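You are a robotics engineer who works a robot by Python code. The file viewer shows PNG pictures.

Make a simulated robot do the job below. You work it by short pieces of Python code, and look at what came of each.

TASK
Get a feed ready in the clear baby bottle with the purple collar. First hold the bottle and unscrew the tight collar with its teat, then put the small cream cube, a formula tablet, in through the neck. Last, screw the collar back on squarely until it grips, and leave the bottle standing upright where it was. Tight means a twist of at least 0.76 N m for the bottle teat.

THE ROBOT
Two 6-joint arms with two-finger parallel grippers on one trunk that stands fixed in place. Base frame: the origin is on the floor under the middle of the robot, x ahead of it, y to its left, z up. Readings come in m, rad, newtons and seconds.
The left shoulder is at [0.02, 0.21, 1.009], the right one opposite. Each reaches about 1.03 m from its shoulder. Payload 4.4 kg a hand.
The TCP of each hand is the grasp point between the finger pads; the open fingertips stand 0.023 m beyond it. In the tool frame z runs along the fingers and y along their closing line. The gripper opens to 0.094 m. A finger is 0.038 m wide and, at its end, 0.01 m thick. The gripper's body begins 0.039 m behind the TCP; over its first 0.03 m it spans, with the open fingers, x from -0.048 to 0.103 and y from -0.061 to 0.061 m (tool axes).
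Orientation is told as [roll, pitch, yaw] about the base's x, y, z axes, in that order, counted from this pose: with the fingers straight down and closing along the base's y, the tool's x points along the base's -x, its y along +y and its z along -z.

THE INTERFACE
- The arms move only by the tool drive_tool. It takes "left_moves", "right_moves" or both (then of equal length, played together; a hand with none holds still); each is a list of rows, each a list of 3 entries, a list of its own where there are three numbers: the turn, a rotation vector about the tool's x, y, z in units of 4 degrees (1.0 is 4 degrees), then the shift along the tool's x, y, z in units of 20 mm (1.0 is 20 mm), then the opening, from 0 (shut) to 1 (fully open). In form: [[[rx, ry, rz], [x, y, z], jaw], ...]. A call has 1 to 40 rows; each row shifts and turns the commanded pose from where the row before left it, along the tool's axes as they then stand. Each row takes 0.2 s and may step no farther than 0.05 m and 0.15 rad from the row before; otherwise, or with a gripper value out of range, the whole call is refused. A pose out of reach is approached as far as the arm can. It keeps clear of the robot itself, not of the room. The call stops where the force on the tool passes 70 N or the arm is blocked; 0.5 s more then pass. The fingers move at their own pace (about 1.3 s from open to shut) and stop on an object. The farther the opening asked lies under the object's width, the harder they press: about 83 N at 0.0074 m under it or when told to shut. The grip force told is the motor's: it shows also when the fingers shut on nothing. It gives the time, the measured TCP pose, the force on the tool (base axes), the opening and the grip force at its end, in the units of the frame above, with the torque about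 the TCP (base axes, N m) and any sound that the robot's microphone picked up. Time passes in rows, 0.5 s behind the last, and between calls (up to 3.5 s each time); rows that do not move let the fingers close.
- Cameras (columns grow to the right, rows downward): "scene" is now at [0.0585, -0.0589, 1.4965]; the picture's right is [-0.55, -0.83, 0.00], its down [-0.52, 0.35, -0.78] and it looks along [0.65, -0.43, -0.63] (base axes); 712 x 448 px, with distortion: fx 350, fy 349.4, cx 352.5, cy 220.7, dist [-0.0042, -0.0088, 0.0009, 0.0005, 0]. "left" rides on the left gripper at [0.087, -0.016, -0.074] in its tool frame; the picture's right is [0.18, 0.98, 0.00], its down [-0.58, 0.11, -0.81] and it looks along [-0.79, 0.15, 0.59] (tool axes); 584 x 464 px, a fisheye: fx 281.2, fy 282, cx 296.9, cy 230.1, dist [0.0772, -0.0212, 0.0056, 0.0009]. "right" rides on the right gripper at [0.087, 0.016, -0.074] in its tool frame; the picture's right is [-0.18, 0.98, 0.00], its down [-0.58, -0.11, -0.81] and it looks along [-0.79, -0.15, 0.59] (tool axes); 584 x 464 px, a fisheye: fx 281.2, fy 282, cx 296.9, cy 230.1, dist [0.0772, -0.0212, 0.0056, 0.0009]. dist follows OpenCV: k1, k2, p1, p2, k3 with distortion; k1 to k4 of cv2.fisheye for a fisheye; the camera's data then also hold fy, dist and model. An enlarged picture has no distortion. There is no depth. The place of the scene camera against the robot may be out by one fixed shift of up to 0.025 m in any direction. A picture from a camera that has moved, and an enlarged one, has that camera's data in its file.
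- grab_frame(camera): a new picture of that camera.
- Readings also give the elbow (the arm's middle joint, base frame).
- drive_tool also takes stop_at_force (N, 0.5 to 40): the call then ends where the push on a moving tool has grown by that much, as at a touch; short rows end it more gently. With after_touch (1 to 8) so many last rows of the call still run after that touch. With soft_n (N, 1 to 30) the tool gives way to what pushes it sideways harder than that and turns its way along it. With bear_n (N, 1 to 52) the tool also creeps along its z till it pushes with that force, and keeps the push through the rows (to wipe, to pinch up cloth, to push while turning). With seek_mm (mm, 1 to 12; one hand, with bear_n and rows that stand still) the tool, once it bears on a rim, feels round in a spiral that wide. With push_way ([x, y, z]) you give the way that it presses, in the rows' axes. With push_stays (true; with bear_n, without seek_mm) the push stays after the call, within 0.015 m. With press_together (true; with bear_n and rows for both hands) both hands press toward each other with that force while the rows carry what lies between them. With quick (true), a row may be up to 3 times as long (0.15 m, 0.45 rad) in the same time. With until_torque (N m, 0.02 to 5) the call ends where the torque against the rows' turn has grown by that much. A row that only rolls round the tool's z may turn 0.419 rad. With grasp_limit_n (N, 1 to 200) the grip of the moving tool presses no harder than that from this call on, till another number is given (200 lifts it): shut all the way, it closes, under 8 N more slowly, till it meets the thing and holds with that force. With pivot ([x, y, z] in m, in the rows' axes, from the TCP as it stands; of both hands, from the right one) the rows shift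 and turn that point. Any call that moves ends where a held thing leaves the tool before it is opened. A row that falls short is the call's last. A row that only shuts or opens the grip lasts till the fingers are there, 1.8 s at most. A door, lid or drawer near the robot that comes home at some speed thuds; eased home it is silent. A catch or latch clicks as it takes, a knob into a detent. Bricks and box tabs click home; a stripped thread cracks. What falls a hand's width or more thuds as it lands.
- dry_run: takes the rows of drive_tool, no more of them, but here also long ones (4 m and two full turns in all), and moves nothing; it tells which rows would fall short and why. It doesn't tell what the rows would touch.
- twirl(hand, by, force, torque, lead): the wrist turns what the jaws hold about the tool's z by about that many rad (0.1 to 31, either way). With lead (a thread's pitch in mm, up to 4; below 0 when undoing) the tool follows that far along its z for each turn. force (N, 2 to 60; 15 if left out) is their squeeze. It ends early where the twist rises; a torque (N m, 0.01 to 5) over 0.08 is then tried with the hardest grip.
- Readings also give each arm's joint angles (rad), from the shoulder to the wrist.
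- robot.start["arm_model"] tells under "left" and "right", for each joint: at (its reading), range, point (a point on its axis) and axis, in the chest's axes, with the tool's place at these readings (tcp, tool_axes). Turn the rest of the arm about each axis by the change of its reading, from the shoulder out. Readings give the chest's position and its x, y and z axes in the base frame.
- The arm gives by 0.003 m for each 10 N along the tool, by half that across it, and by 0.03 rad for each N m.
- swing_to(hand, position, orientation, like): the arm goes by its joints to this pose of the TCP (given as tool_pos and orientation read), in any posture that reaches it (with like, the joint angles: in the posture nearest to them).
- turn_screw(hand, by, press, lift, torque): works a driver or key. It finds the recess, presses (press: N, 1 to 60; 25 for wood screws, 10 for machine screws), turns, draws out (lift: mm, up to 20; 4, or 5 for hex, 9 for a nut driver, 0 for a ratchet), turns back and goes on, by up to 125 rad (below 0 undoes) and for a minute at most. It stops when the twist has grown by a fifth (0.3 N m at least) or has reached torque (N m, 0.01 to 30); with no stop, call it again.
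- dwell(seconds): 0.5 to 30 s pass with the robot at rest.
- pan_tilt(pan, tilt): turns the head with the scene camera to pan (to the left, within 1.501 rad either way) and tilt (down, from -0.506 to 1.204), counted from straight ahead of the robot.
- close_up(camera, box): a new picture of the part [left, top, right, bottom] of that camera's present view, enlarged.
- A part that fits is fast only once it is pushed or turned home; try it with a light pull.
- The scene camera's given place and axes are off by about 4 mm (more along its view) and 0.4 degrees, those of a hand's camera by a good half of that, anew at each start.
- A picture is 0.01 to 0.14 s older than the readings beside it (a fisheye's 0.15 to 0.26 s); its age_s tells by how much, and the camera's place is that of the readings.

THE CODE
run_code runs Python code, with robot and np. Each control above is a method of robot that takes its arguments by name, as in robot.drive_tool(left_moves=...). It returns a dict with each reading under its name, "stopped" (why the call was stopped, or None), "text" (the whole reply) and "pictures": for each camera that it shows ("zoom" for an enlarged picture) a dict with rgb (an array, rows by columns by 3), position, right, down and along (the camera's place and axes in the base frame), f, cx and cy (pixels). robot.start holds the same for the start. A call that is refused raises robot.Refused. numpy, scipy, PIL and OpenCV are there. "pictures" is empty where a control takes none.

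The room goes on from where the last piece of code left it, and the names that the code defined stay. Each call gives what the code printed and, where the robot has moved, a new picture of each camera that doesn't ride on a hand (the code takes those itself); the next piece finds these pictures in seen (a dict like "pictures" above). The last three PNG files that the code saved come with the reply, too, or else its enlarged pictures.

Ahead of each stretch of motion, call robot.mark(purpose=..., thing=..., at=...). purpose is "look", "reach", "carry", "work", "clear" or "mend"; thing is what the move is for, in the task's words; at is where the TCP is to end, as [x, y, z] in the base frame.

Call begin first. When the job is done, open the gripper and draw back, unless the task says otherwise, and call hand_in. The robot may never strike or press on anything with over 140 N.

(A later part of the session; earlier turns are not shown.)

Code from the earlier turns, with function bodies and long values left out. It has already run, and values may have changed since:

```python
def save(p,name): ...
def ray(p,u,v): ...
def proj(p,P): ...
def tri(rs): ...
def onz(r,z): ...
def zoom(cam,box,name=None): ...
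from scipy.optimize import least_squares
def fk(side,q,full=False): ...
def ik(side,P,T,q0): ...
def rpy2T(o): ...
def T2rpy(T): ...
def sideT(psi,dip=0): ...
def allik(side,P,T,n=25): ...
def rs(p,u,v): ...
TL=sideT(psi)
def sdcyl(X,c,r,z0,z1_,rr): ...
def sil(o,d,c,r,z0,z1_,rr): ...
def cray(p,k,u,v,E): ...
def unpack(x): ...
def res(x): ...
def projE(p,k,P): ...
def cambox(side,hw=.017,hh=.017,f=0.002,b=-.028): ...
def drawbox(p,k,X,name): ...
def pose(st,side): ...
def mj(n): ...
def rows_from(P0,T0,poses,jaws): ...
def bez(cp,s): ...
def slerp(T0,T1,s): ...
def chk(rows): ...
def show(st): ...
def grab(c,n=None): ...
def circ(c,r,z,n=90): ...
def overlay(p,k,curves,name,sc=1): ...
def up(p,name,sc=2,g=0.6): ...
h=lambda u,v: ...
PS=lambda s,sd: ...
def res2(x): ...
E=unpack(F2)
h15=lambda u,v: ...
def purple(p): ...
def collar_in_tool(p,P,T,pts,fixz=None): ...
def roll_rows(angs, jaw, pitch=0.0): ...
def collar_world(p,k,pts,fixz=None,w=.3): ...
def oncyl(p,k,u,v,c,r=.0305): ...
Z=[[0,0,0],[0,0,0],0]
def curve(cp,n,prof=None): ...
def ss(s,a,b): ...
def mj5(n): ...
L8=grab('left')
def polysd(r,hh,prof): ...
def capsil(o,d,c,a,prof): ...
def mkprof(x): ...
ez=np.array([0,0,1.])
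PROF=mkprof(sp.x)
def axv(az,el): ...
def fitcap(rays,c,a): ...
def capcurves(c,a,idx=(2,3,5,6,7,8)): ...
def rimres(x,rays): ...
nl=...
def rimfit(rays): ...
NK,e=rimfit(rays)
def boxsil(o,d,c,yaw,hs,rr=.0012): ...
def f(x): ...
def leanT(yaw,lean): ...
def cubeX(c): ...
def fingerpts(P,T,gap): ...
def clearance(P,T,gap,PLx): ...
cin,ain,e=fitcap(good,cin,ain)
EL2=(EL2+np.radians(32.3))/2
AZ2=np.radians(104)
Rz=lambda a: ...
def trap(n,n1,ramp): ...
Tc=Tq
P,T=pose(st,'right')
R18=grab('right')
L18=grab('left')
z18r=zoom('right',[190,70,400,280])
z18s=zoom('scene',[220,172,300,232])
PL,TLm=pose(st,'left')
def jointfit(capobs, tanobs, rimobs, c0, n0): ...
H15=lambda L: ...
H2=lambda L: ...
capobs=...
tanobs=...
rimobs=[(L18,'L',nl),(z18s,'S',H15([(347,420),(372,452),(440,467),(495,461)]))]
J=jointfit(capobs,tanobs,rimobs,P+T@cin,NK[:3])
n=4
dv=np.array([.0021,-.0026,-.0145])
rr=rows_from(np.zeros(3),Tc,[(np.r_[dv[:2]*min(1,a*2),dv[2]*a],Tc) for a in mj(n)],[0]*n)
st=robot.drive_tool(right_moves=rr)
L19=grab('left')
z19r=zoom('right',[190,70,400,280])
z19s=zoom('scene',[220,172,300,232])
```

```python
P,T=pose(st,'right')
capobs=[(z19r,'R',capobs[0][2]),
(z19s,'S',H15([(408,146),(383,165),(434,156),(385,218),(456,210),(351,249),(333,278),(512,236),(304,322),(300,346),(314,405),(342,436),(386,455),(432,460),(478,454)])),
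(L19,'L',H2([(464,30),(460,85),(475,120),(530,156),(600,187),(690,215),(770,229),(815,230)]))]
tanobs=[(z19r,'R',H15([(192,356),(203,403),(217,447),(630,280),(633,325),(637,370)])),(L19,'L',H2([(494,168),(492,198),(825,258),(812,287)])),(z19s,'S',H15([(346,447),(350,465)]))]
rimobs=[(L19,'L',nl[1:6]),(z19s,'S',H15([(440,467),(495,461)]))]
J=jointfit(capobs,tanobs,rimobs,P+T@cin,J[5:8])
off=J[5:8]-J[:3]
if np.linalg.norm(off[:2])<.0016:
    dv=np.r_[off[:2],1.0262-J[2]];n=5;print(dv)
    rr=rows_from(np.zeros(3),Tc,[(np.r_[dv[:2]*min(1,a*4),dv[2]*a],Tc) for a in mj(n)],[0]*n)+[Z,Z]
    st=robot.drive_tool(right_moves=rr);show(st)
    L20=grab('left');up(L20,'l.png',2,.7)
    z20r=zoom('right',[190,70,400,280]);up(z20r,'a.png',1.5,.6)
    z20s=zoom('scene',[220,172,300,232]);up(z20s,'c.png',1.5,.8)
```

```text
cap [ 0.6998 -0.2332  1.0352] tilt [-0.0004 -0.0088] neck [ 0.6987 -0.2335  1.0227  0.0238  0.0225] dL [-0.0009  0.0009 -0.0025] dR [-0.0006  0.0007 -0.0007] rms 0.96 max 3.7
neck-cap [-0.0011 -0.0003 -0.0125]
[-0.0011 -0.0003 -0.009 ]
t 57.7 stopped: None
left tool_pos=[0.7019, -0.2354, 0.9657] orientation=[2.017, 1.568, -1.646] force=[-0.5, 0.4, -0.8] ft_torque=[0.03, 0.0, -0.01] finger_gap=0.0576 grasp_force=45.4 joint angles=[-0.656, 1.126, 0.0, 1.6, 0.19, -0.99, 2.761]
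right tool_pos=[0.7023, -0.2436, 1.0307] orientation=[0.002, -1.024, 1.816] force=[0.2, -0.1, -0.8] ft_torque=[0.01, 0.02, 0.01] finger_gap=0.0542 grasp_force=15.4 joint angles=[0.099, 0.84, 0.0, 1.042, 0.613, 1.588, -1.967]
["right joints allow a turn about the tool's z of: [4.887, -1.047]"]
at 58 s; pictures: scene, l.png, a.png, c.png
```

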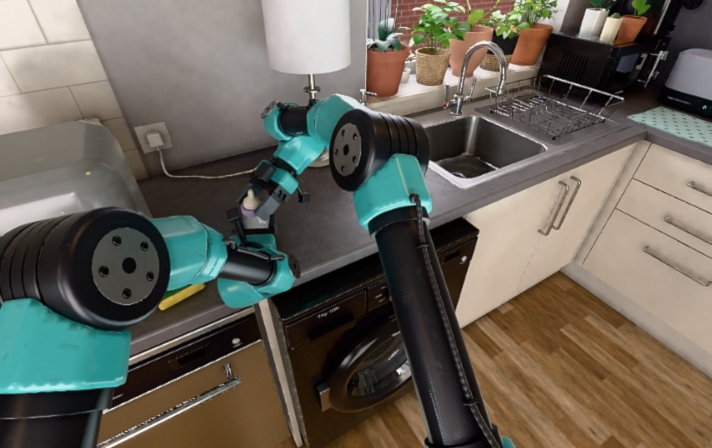

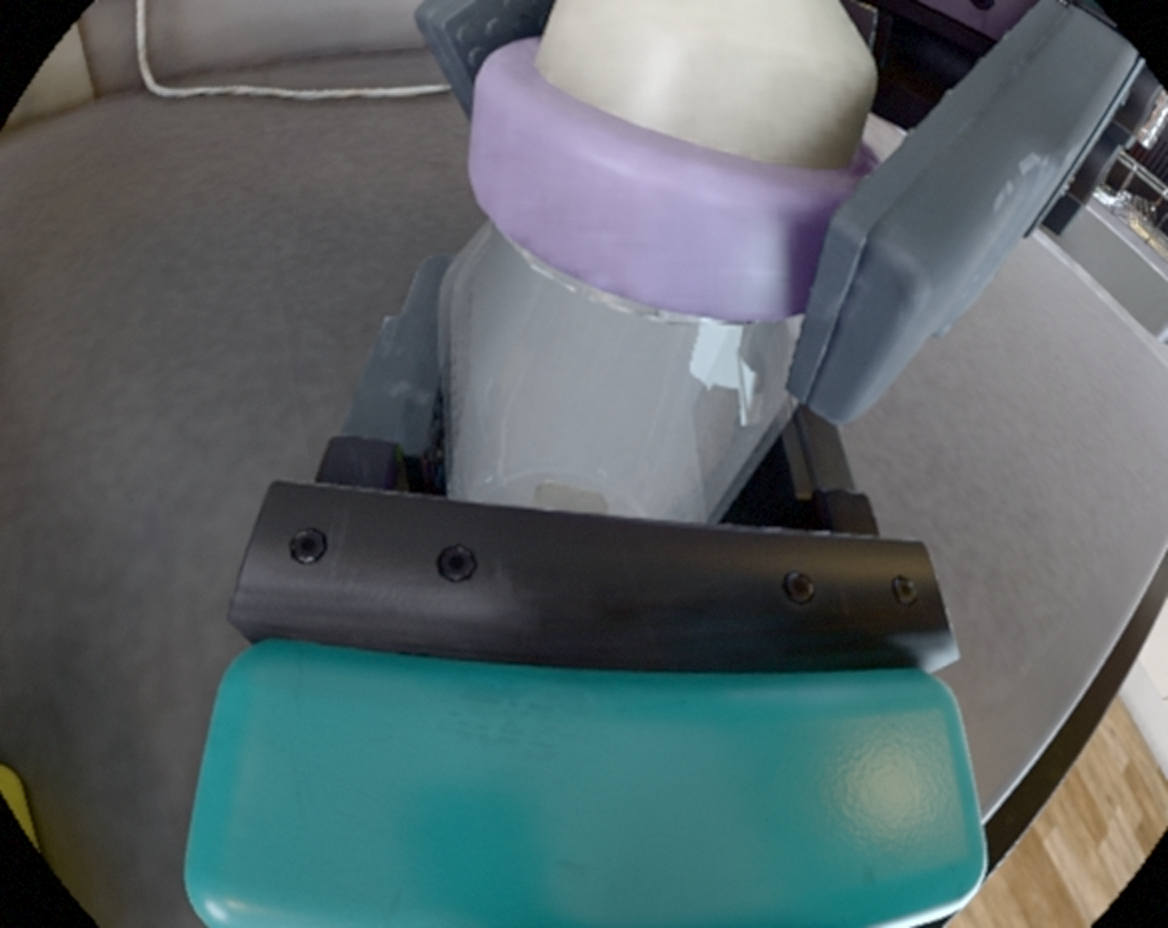

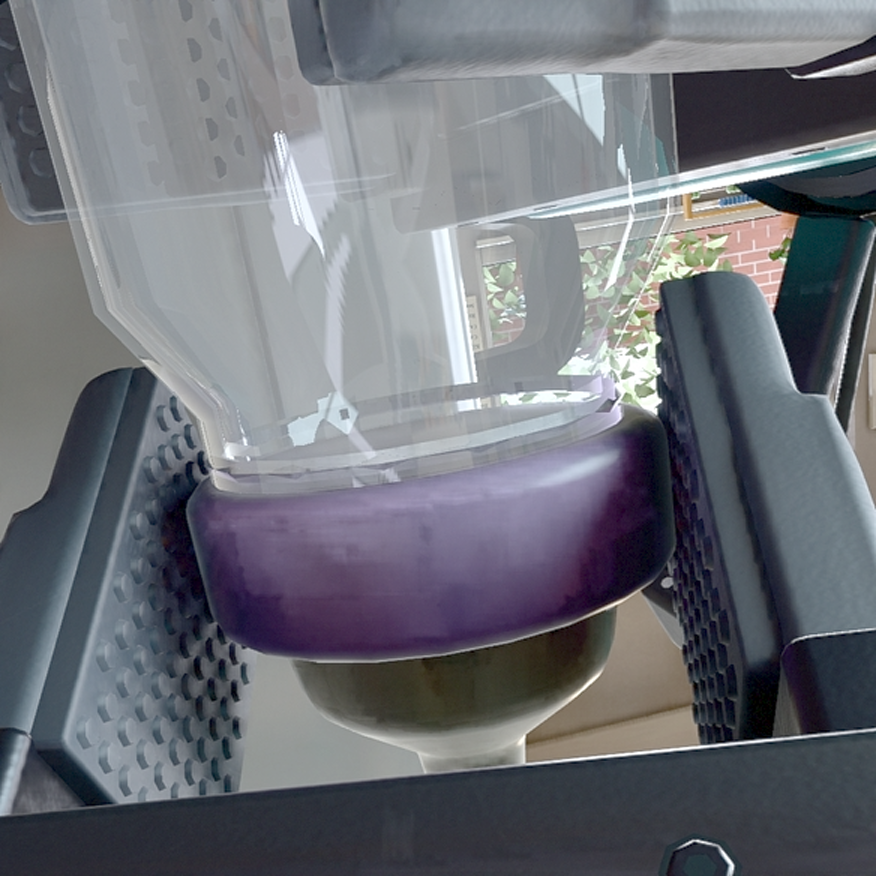

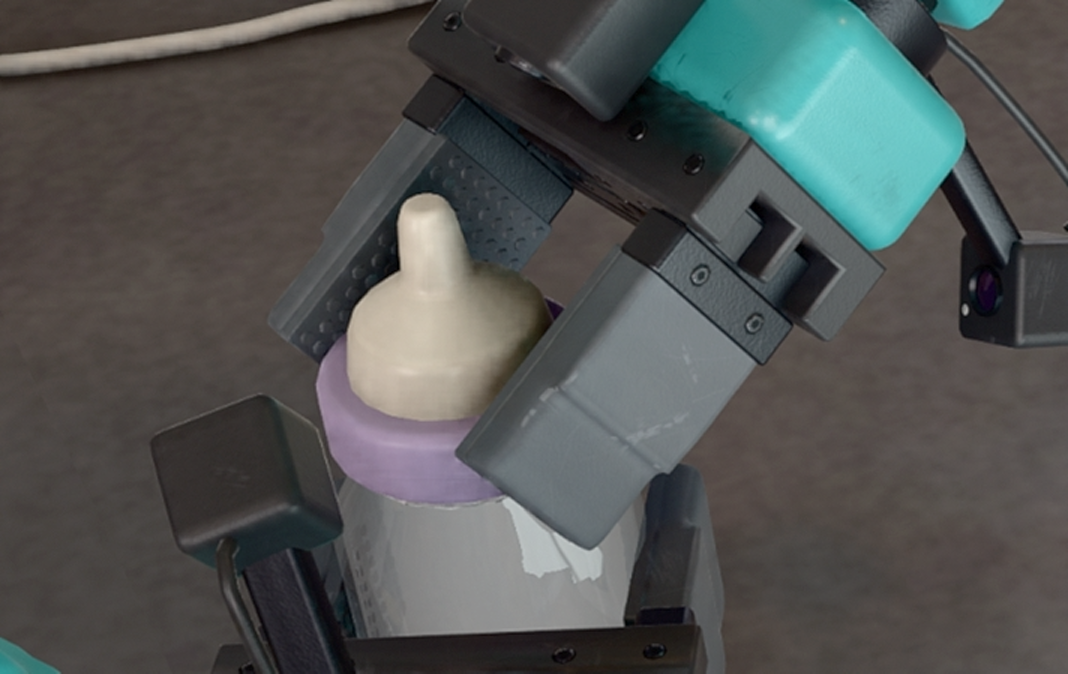

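```python
robot.mark(purpose='reach',thing='purple collar: grip from above',at=[0.6995,-0.2335,1.033])
st=robot.drive_tool(right_moves=[[[0,0,0],[0,0,0],.72]]);show(st)
L21=grab('left');up(L21,'l.png',2,.7)
z21r=zoom('right',[190,70,400,280]);up(z21r,'a.png',1.5,.6)
z21s=zoom('scene',[220,172,300,232]);up(z21s,'c.png',1.5,.8)
```

```text
t 58.3 stopped: None
left tool_pos=[0.7019, -0.2354, 0.9657] orientation=[2.001, 1.568, -1.665] force=[-0.4, -0.2, -0.7] ft_torque=[0.0, 0.0, 0.01] finger_gap=0.0576 grasp_force=45.5 joint angles=[-0.656, 1.126, 0.0, 1.6, 0.19, -0.99, 2.761]
right tool_pos=[0.7023, -0.2436, 1.0307] orientation=[0.002, -1.024, 1.816] force=[0.4, 0.2, -0.4] ft_torque=[0.0, 0.01, -0.02] finger_gap=0.0673 grasp_force=0.0 joint angles=[0.099, 0.84, 0.0, 1.042, 0.613, 1.588, -1.967]
["right joints allow a turn about the tool's z of: [4.887, -1.047]"]
at 58 s; pictures: scene, l.png, a.png, c.png
```

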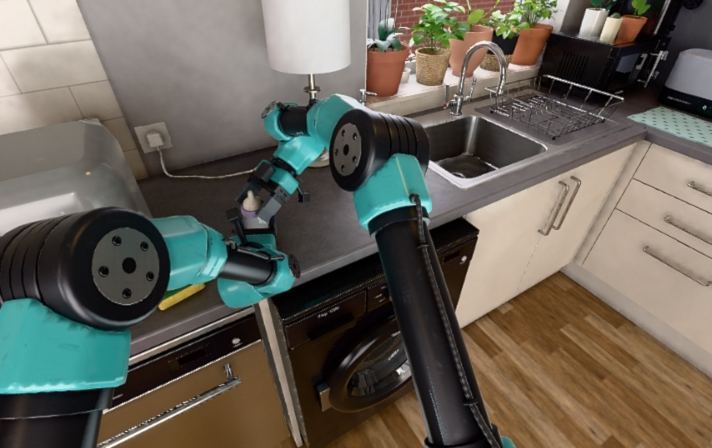

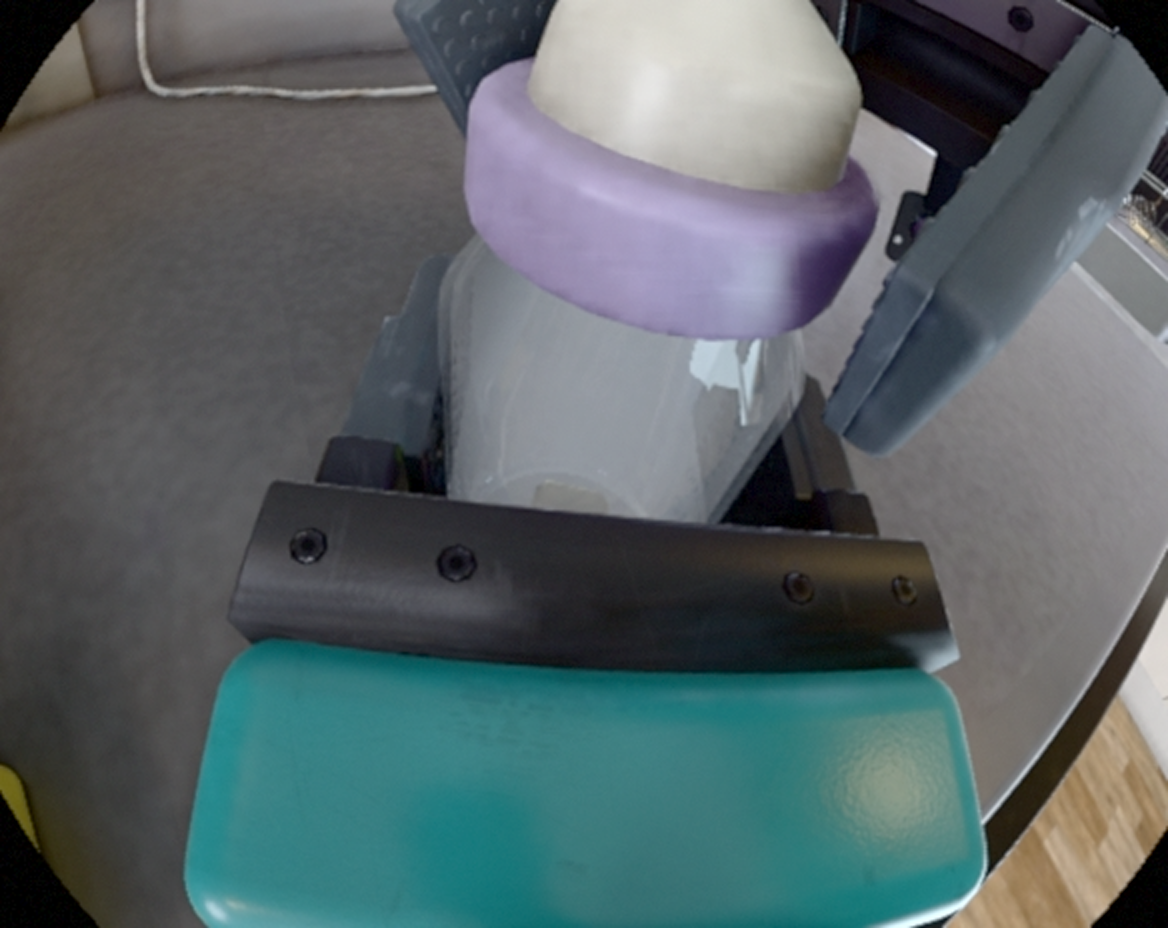

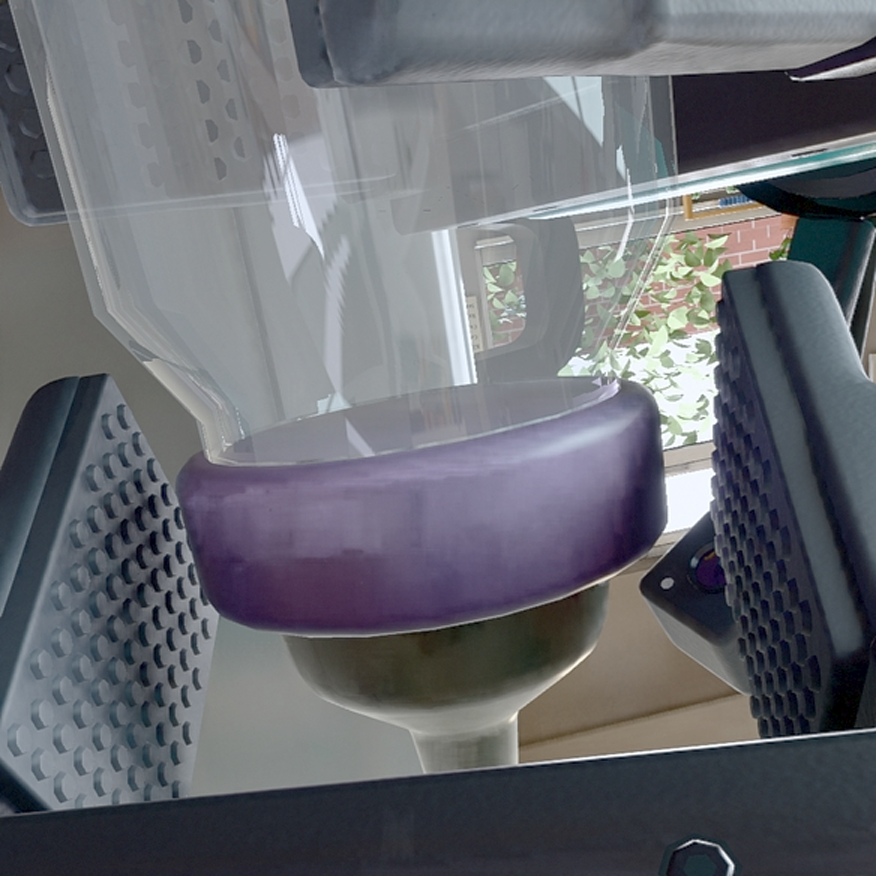

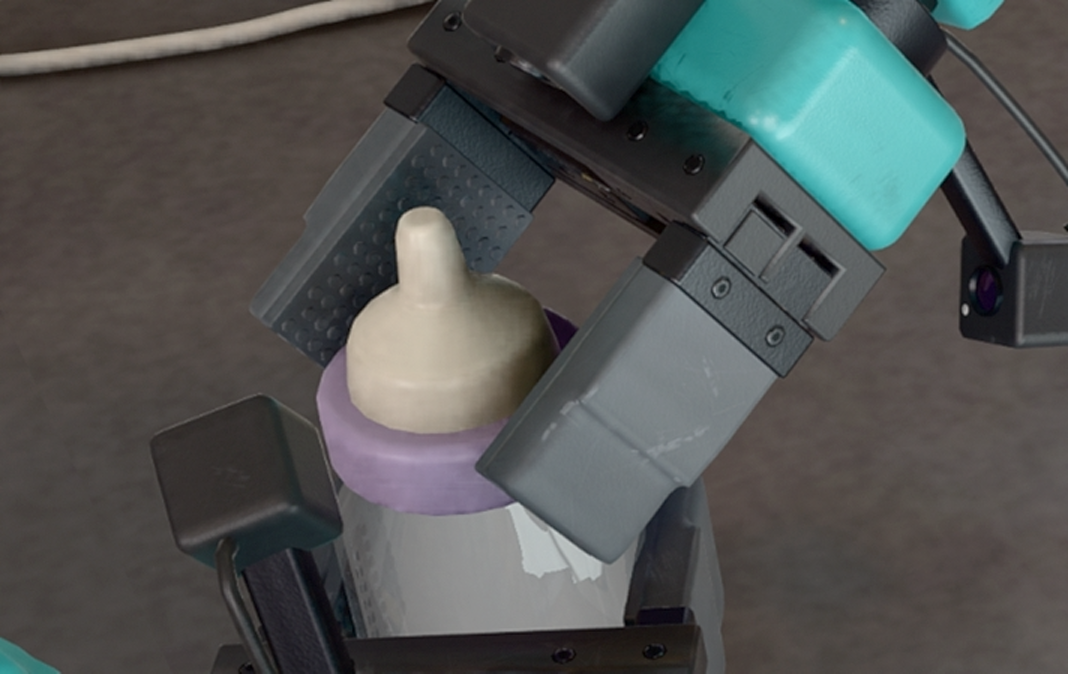

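```python
pS=H15([(422,206),(397,226),(448,218),(398,275),(468,262),(365,306),(347,338),(525,295),(321,378),(317,402),(330,460),(357,493),(400,511),(445,515),(490,510),(562,317)])
pL=H2([(468,110),(464,185),(482,238),(540,287),(620,322),(700,338),(780,334),(825,310),(865,250),(878,205),(862,168),(495,70)])
pR=H15([(176,485),(192,456),(640,386),(660,420),(667,510),(648,552),(245,629),(208,595),(190,545),(296,665),(322,696),(382,719),(552,692),(595,645),(607,605),(421,765),(519,740)])
rays=[cray(z21s,'S',*a,E) for a in pS]+[cray(L21,'L',*a,E) for a in pL]+[cray(z21r,'R',*a,E) for a in pR]
C2,A2,e=fitcap(rays,np.array([.699,-.2335,1.022]),ez);print(C2,A2,e)
print('R only',fitcap(rays[-len(pR):],C2,ez),'L only',fitcap(rays[len(pS):-len(pR)],C2,ez))
PR,Tm=pose(st,'right');c_in0=Tc.T@(C2-PR);print(c_in0)
YT=3.15;n=18;Rp=[]
for a in mj(n):
    t=sideT(AZ2+(YT-AZ2)*a**1.3,EL2+(np.pi/2-EL2)*(1-(1-a)**1.3))@Rz(-np.pi)
    ci=c_in0+(np.array([0,0,.0115])-c_in0)*a+np.array([0,0,.004])*np.sin(np.pi*a)
    Rp.append((C2-t@ci,t))
q=np.array(st['right_joint angles']);PL,_=pose(st,'left');Lcam=PL+cambox('left',.014,.014,0,-.027)@TL.T
for p,t in Rp[1::2]:
    q,e=ik('right',p,t,q);Y=(Lcam-p)@t
    dd=min(np.linalg.norm(np.maximum(np.abs(Y-c)-hs,0),axis=1).min() for c,hs in[([0,0,-.05],[.027,.052,.011]),([0,0,-.082],[.034,.062,.022]),([-.035,0,-.08],[.014,.02,.025]),([0,0,-.008],[.019,.05,.031])])
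    print(p,q[[4,5,6]],round(e,4),np.array(clearance(p,t,.067,PL)),'to left cam',round(dd,4))
rr=rows_from(PR,Tc,Rp,[.72]*n);print(chk(rr));d=robot.dry_run(right_moves=rr);print(d['text'])
```

```text
[ 0.7004 -0.2343  1.0225] [0.0018 0.0166 0.9999] 0.000816095307929532
R only (array([ 0.7006, -0.2331,  1.0231]), array([-0.0038,  0.0376,  0.9993]), np.float64(0.00026847168659185336)) L only (array([ 0.7   , -0.2348,  1.0233]), array([-0.0074, -0.0083,  0.9999]), np.float64(9.537462547396162e-05))
[ 0.0021 -0.0004  0.0124]
[ 0.7025 -0.2436  1.0313] [ 0.5691  1.5792 -1.9632] 0.0 [0.0033 0.018 ] to left cam 0.0386
[ 0.7031 -0.2432  1.0329] [ 0.4473  1.5813 -1.9744] 0.0 [0.0042 0.0188] to left cam 0.0418
[ 0.704  -0.2419  1.0351] [ 0.2716  1.5878 -2.0297] 0.0 [0.0063 0.0205] to left cam 0.0464
[ 0.7043 -0.2396  1.037 ] [ 0.0738  1.558  -2.1437] 0.0 [0.0084 0.0229] to left cam 0.0502
[ 0.7036 -0.237   1.0377] [-0.1109  1.4638 -2.2965] 0.0 [0.0087 0.0251] to left cam 0.0508
[ 0.7022 -0.2352  1.037 ] [-0.2544  1.3277 -2.4593] 0.0 [0.0089 0.0263] to left cam 0.0418
[ 0.701  -0.2345  1.0356] [-0.3434  1.2012 -2.6152] 0.0 [0.0085 0.0267] to left cam 0.0299
[ 0.7004 -0.2343  1.0344] [-0.3812  1.1255 -2.7416] 0.0 [0.0082 0.0265] to left cam 0.0208
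[ 0.7004 -0.2343  1.034 ] [-0.388   1.1074 -2.7952] 0.0 [0.0081 0.0263] to left cam 0.0184
(np.float64(0.14813663481523331), np.float64(0.0015110845078576))
every row is in reach
at 58 s; pictures: scene
```

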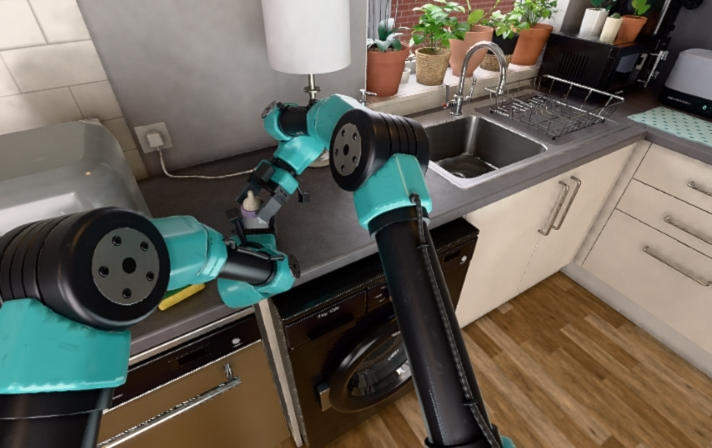

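```python
rr=rows_from(PR,Tc,Rp,[.78]*n)
st=robot.drive_tool(right_moves=rr);show(st);Tc=Rp[-1][1]
L22=grab('left');up(L22,'l.png',2,.7)
z22r=zoom('right',[190,70,400,280]);up(z22r,'a.png',1.5,.6)
z22s=zoom('scene',[220,172,300,232]);up(z22s,'c.png',1.5,.8)
```

```text
t 62.2 stopped: None
left tool_pos=[0.7019, -0.2355, 0.9657] orientation=[1.981, 1.569, -1.682] force=[-0.2, 0.0, 0.0] ft_torque=[-0.04, 0.01, -0.02] finger_gap=0.0576 grasp_force=46.2 joint angles=[-0.656, 1.126, 0.0, 1.6, 0.19, -0.99, 2.759]
right tool_pos=[0.7001, -0.2331, 1.0332] orientation=[0.003, 0.002, -3.137] force=[0.7, -0.3, 0.0] ft_torque=[0.0, -0.03, 0.01] finger_gap=0.0734 grasp_force=0.0 joint angles=[-0.166, 0.686, 0.0, 1.44, -0.389, 1.107, -2.791]
["right joints allow a turn about the tool's z of: [5.76, -0.175]"]
at 62 s; pictures: scene, l.png, a.png, c.png
```

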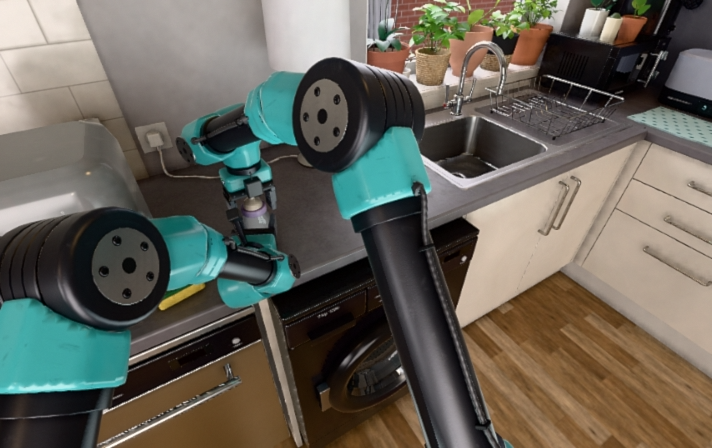

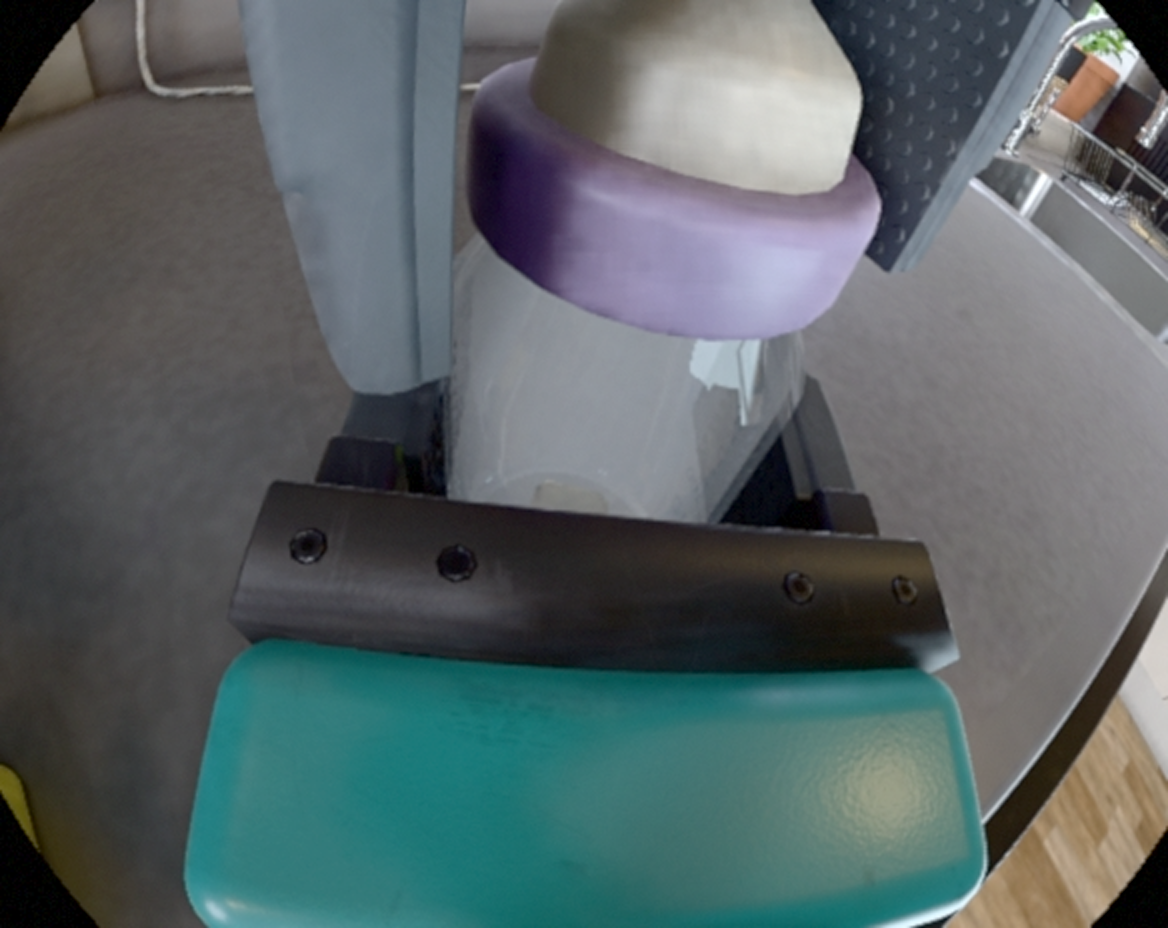

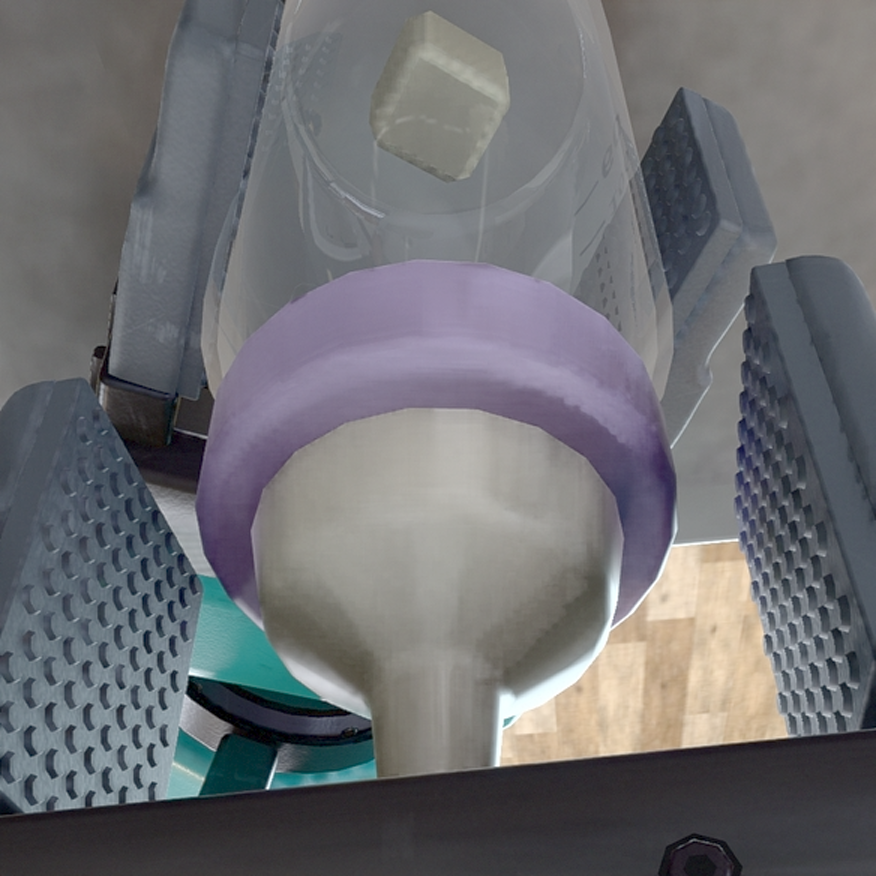

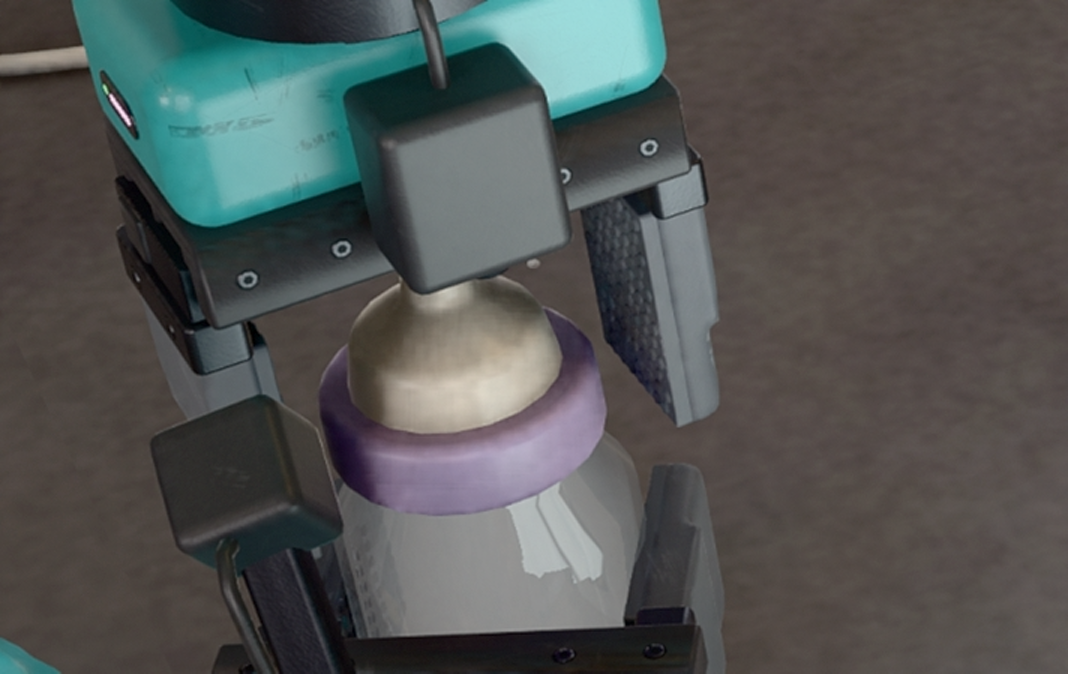

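```python
def toolpic(p,st,side):
    P,T=pose(st,side);q=dict(p);q['position']=np.array([.087,.016*(1 if side=='right' else -1),-.074])
    for kk in('right','down','along'): q[kk]=T.T@p[kk]
    return q
pR=H15([(196,502),(208,430),(228,372),(270,317),(345,274),(410,261),(478,262),(545,280),(603,315),(645,366),(672,460),(677,520),(660,575),(625,620),(205,558),(240,607),(295,675),(350,710),(578,681),(520,716),(376,765),(498,755)])
tpq=toolpic(z22r,st,'right');rays=[cray(tpq,'R',*a,E) for a in pR]
ct,at,e=fitcap(rays,np.array([0,0,.0115]),-ez);print(ct,at,e)
sx=least_squares(lambda x:[capsil(o,d,x,-ez,PROF) for o,d in rays],ct,x_scale=.001);print(sx.x)
P,T=pose(st,'right');print(T.T@(C2-P))
pS=H15([(323,378),(319,402),(331,460),(358,493),(400,511),(445,515),(490,510),(545,490),(590,457),(606,420),(594,350),(562,317),(365,306),(525,295)])
print(fitcap([cray(z22s,'S',*a,E) for a in pS]+[(P+T@o,T@d) for o,d in rays],C2,ez))
```

```text
[-0.0008  0.0002  0.0124] [ 0.0276  0.0033 -0.9996] 0.0001371641241844578
[-0.0006  0.0002  0.0122]
[0.0002 0.0012 0.0107]
(array([ 0.6995, -0.2334,  1.021 ]), array([ 0.0113, -0.0004,  0.9999]), np.float64(0.00027639507835644224))
at 62 s; pictures: none, as the robot has not moved
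```

```python
st=robot.drive_tool(right_moves=[[[0,0,0],[-.0005/.02,0,0],.68],Z],grasp_limit_n=22);show(st)
assert 0.052<st['right_finger_gap']<0.057
robot.mark(purpose='work',thing='purple collar: screw on',at=[0.6997,-0.2333,1.031])
angs=[.05,.1,.15]+[.2]*25+[.15,.1,.05];print(sum(angs))
q70=st['right_joint angles'][6]
st=robot.drive_tool(right_moves=roll_rows(angs,0,0.),bear_n=5,until_torque=0.25);show(st)
print('turned',st['right_joint angles'][6]-q70)
L23=grab('left');up(L23,'l.png',2,.7)
z23r=zoom('right',[190,70,400,280]);up(z23r,'a.png',1.5,.6)
z23s=zoom('scene',[220,172,300,232]);up(z23s,'c.png',1.5,.8)
```

```text
t 64.0 stopped: None
left tool_pos=[0.7019, -0.2352, 0.9658] orientation=[2.018, 1.568, -1.646] force=[-0.5, 1.6, -0.2] ft_torque=[-0.02, -0.02, -0.01] finger_gap=0.0576 grasp_force=46.0 joint angles=[-0.656, 1.126, 0.0, 1.6, 0.188, -0.991, 2.761]
right tool_pos=[0.7001, -0.2333, 1.0333] orientation=[0.003, 0.002, -3.137] force=[0.1, -0.3, -0.1] ft_torque=[0.02, -0.03, -0.02] finger_gap=0.0541 grasp_force=14.8 joint angles=[-0.164, 0.686, 0.0, 1.442, -0.389, 1.107, -2.791]
["right joints allow a turn about the tool's z of: [5.76, -0.175]"]
5.6000000000000005
t 69.5 stopped: stopped in row 25 (right hand): the torque grew by the amount asked; the commanded pose is now the measured one
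left tool_pos=[0.7029, -0.2354, 0.9652] orientation=[2.348, 1.567, -1.316] force=[-1.2, 1.0, -0.1] ft_torque=[-0.01, -0.03, 0.3] finger_gap=0.0576 grasp_force=45.3 joint angles=[-0.656, 1.124, 0.0, 1.602, 0.188, -0.993, 2.761]
right tool_pos=[0.7003, -0.2349, 1.0314] orientation=[-0.001, -0.003, -1.225] force=[0.7, -1.1, 0.2] ft_torque=[-0.05, 0.0, -0.3] finger_gap=0.0543 grasp_force=15.3 joint angles=[-0.162, 0.688, 0.0, 1.447, -0.394, 1.1, 1.583]
["right joints allow a turn about the tool's z of: [1.396, -4.538]", 'stopped in row 25 (right hand): the torque grew by the amount asked; the commanded pose is now the measured one']
turned 4.374
at 69 s; pictures: scene, l.png, a.png, c.png
```

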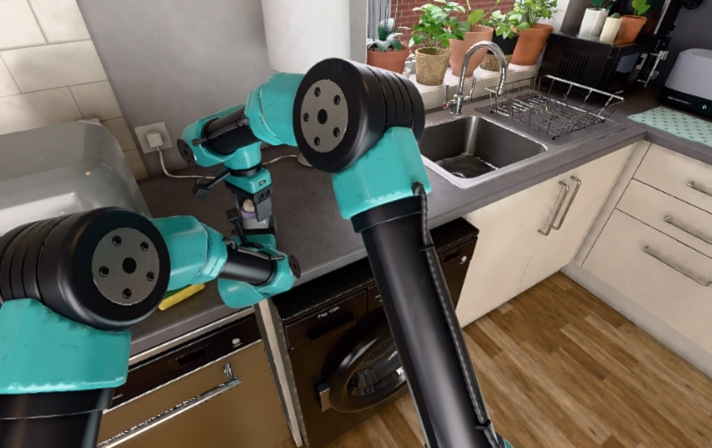

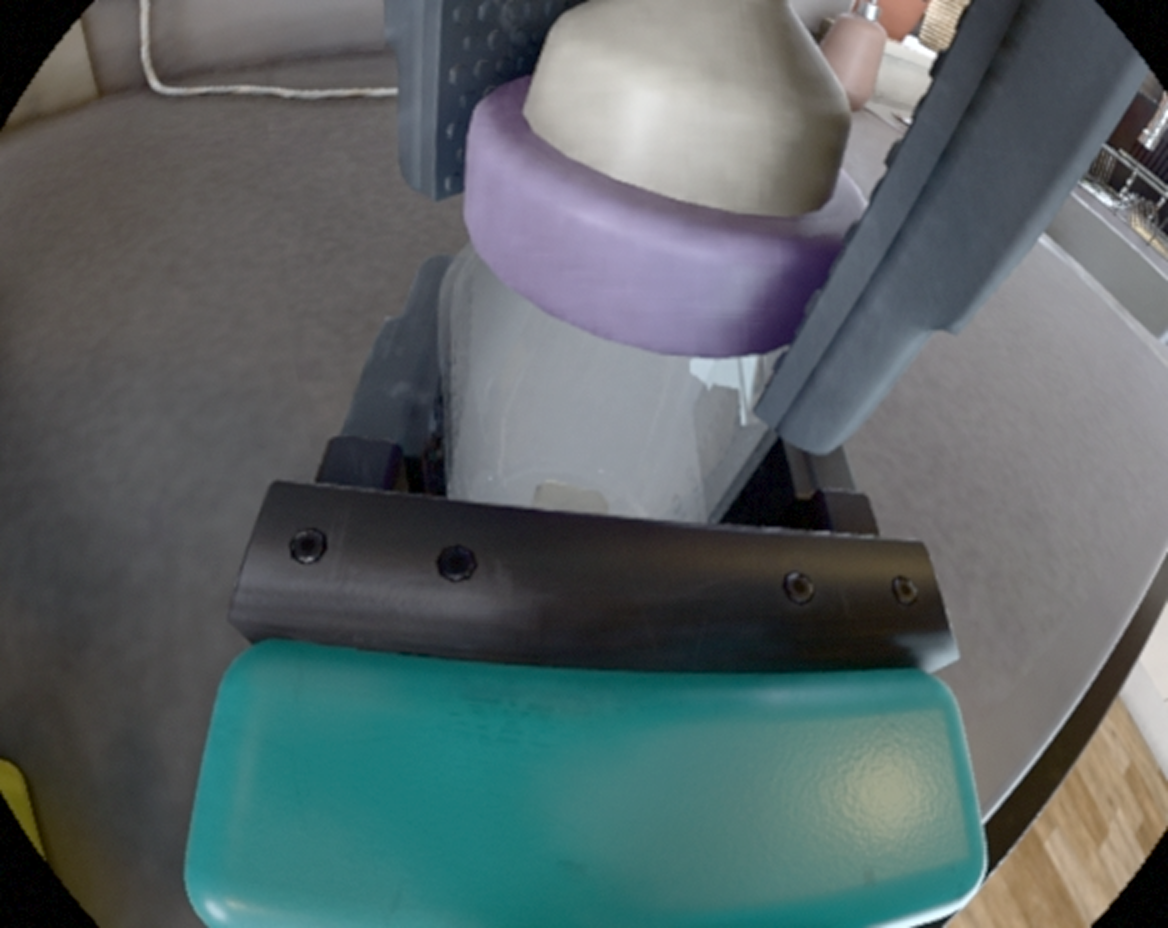

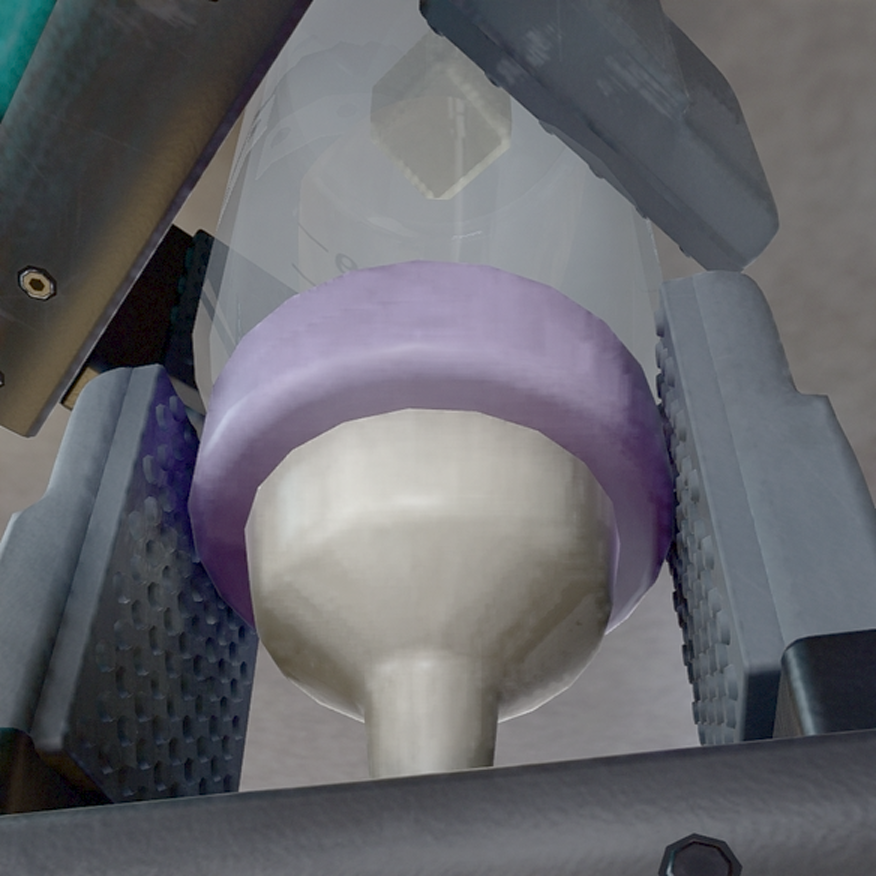

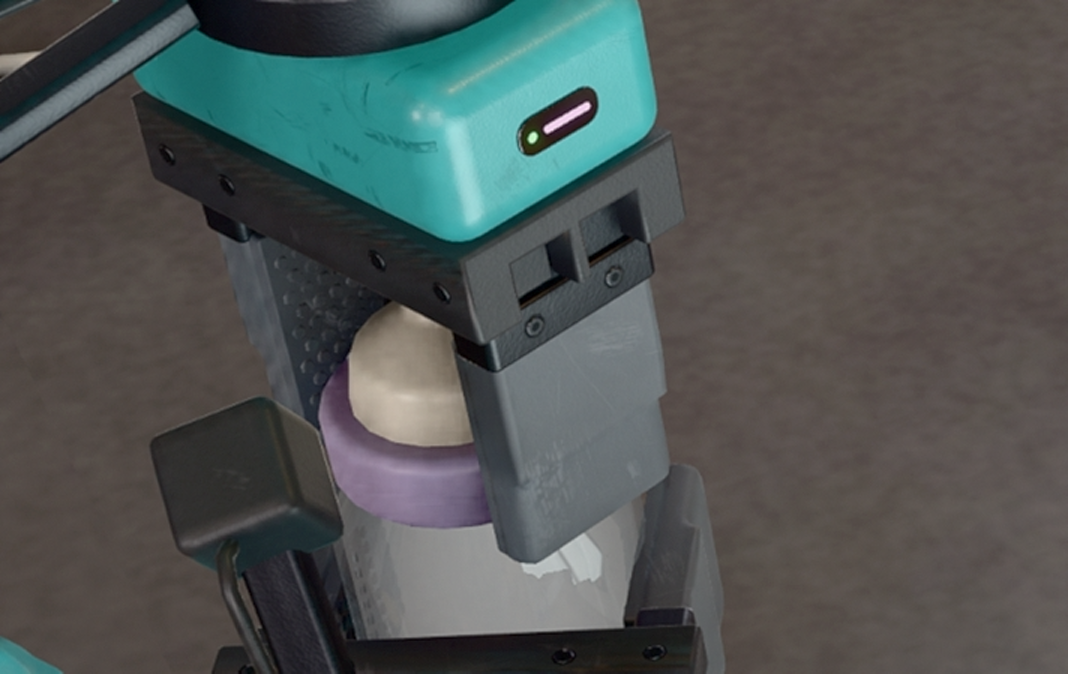

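```python
angs=[0,0,0,.01,.02,.025,.025,.025,.02,.01,0,0]
st=robot.drive_tool(left_moves=[Z]*len(angs),right_moves=roll_rows(angs,0,0.003),grasp_limit_n=80);show(st)
L24=grab('left');up(L24,'l.png',2,.7)
z24r=zoom('right',[190,70,400,280]);up(z24r,'a.png',1.5,.6)
```

```text
t 72.6 stopped: None
left tool_pos=[0.7027, -0.2354, 0.9651] orientation=[1.738, 1.571, -1.943] force=[1.4, 0.9, 0.4] ft_torque=[-0.16, -0.24, -0.93] finger_gap=0.057 grasp_force=81.0 joint angles=[-0.653, 1.122, 0.0, 1.609, 0.164, -0.988, 2.773]
right tool_pos=[0.7001, -0.2349, 1.0313] orientation=[-0.001, -0.003, -1.322] force=[-0.6, 0.0, 4.7] ft_torque=[0.28, 0.31, 0.87] finger_gap=0.0534 grasp_force=77.1 joint angles=[-0.162, 0.688, 0.0, 1.447, -0.393, 1.1, 1.681]
["left joints allow a turn about the tool's z of: [5.76, -0.175]", "right joints allow a turn about the tool's z of: [1.222, -4.712]"]
at 73 s; pictures: scene, l.png, a.png
```

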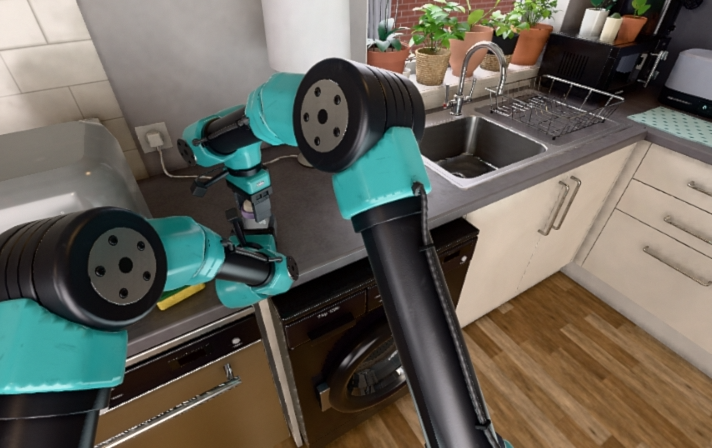

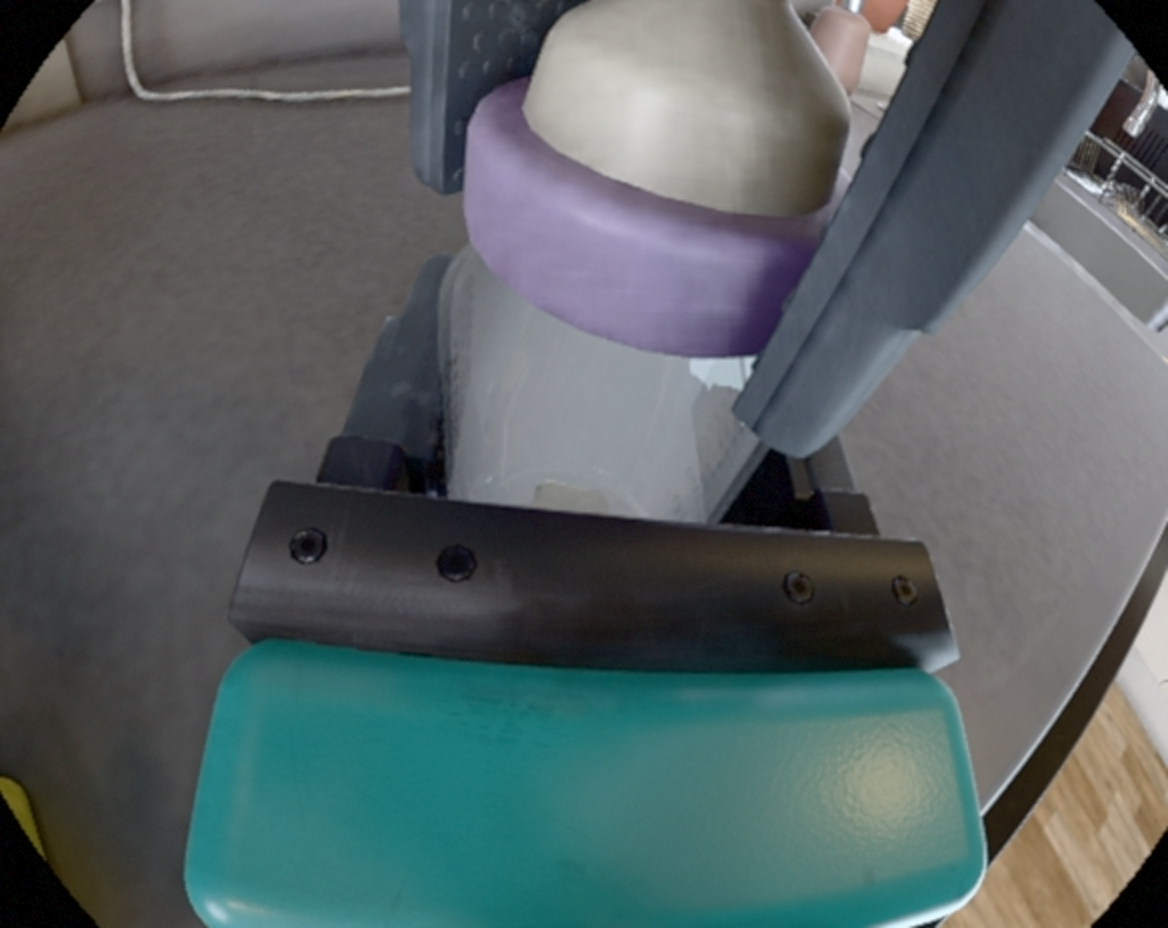

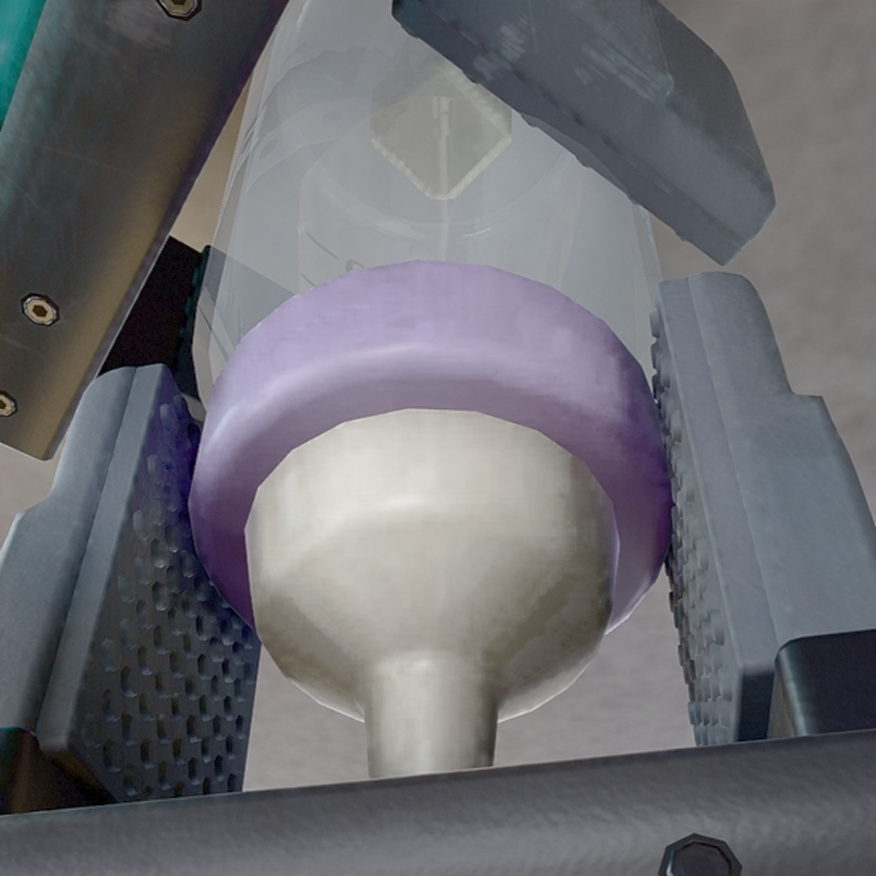

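```python
st=robot.drive_tool(right_moves=roll_rows([.015,.02,.01,0,0],0,0.003));show(st)
L25=grab('left');up(L25,'l.png',2,.7)
```

```text
t 73.6 stopped: None
left tool_pos=[0.7025, -0.2357, 0.9652] orientation=[1.872, 1.568, -1.808] force=[-0.5, 0.9, 0.5] ft_torque=[0.18, 0.21, -0.91] finger_gap=0.057 grasp_force=81.1 joint angles=[-0.654, 1.122, 0.0, 1.607, 0.168, -0.99, 2.775]
right tool_pos=[0.7, -0.235, 1.0314] orientation=[-0.001, -0.005, -1.364] force=[0.2, -1.0, -0.5] ft_torque=[-0.2, -0.23, 0.93] finger_gap=0.0534 grasp_force=77.6 joint angles=[-0.162, 0.688, 0.0, 1.447, -0.394, 1.101, 1.723]
["right joints allow a turn about the tool's z of: [1.222, -4.712]"]
at 74 s; pictures: scene, l.png
```

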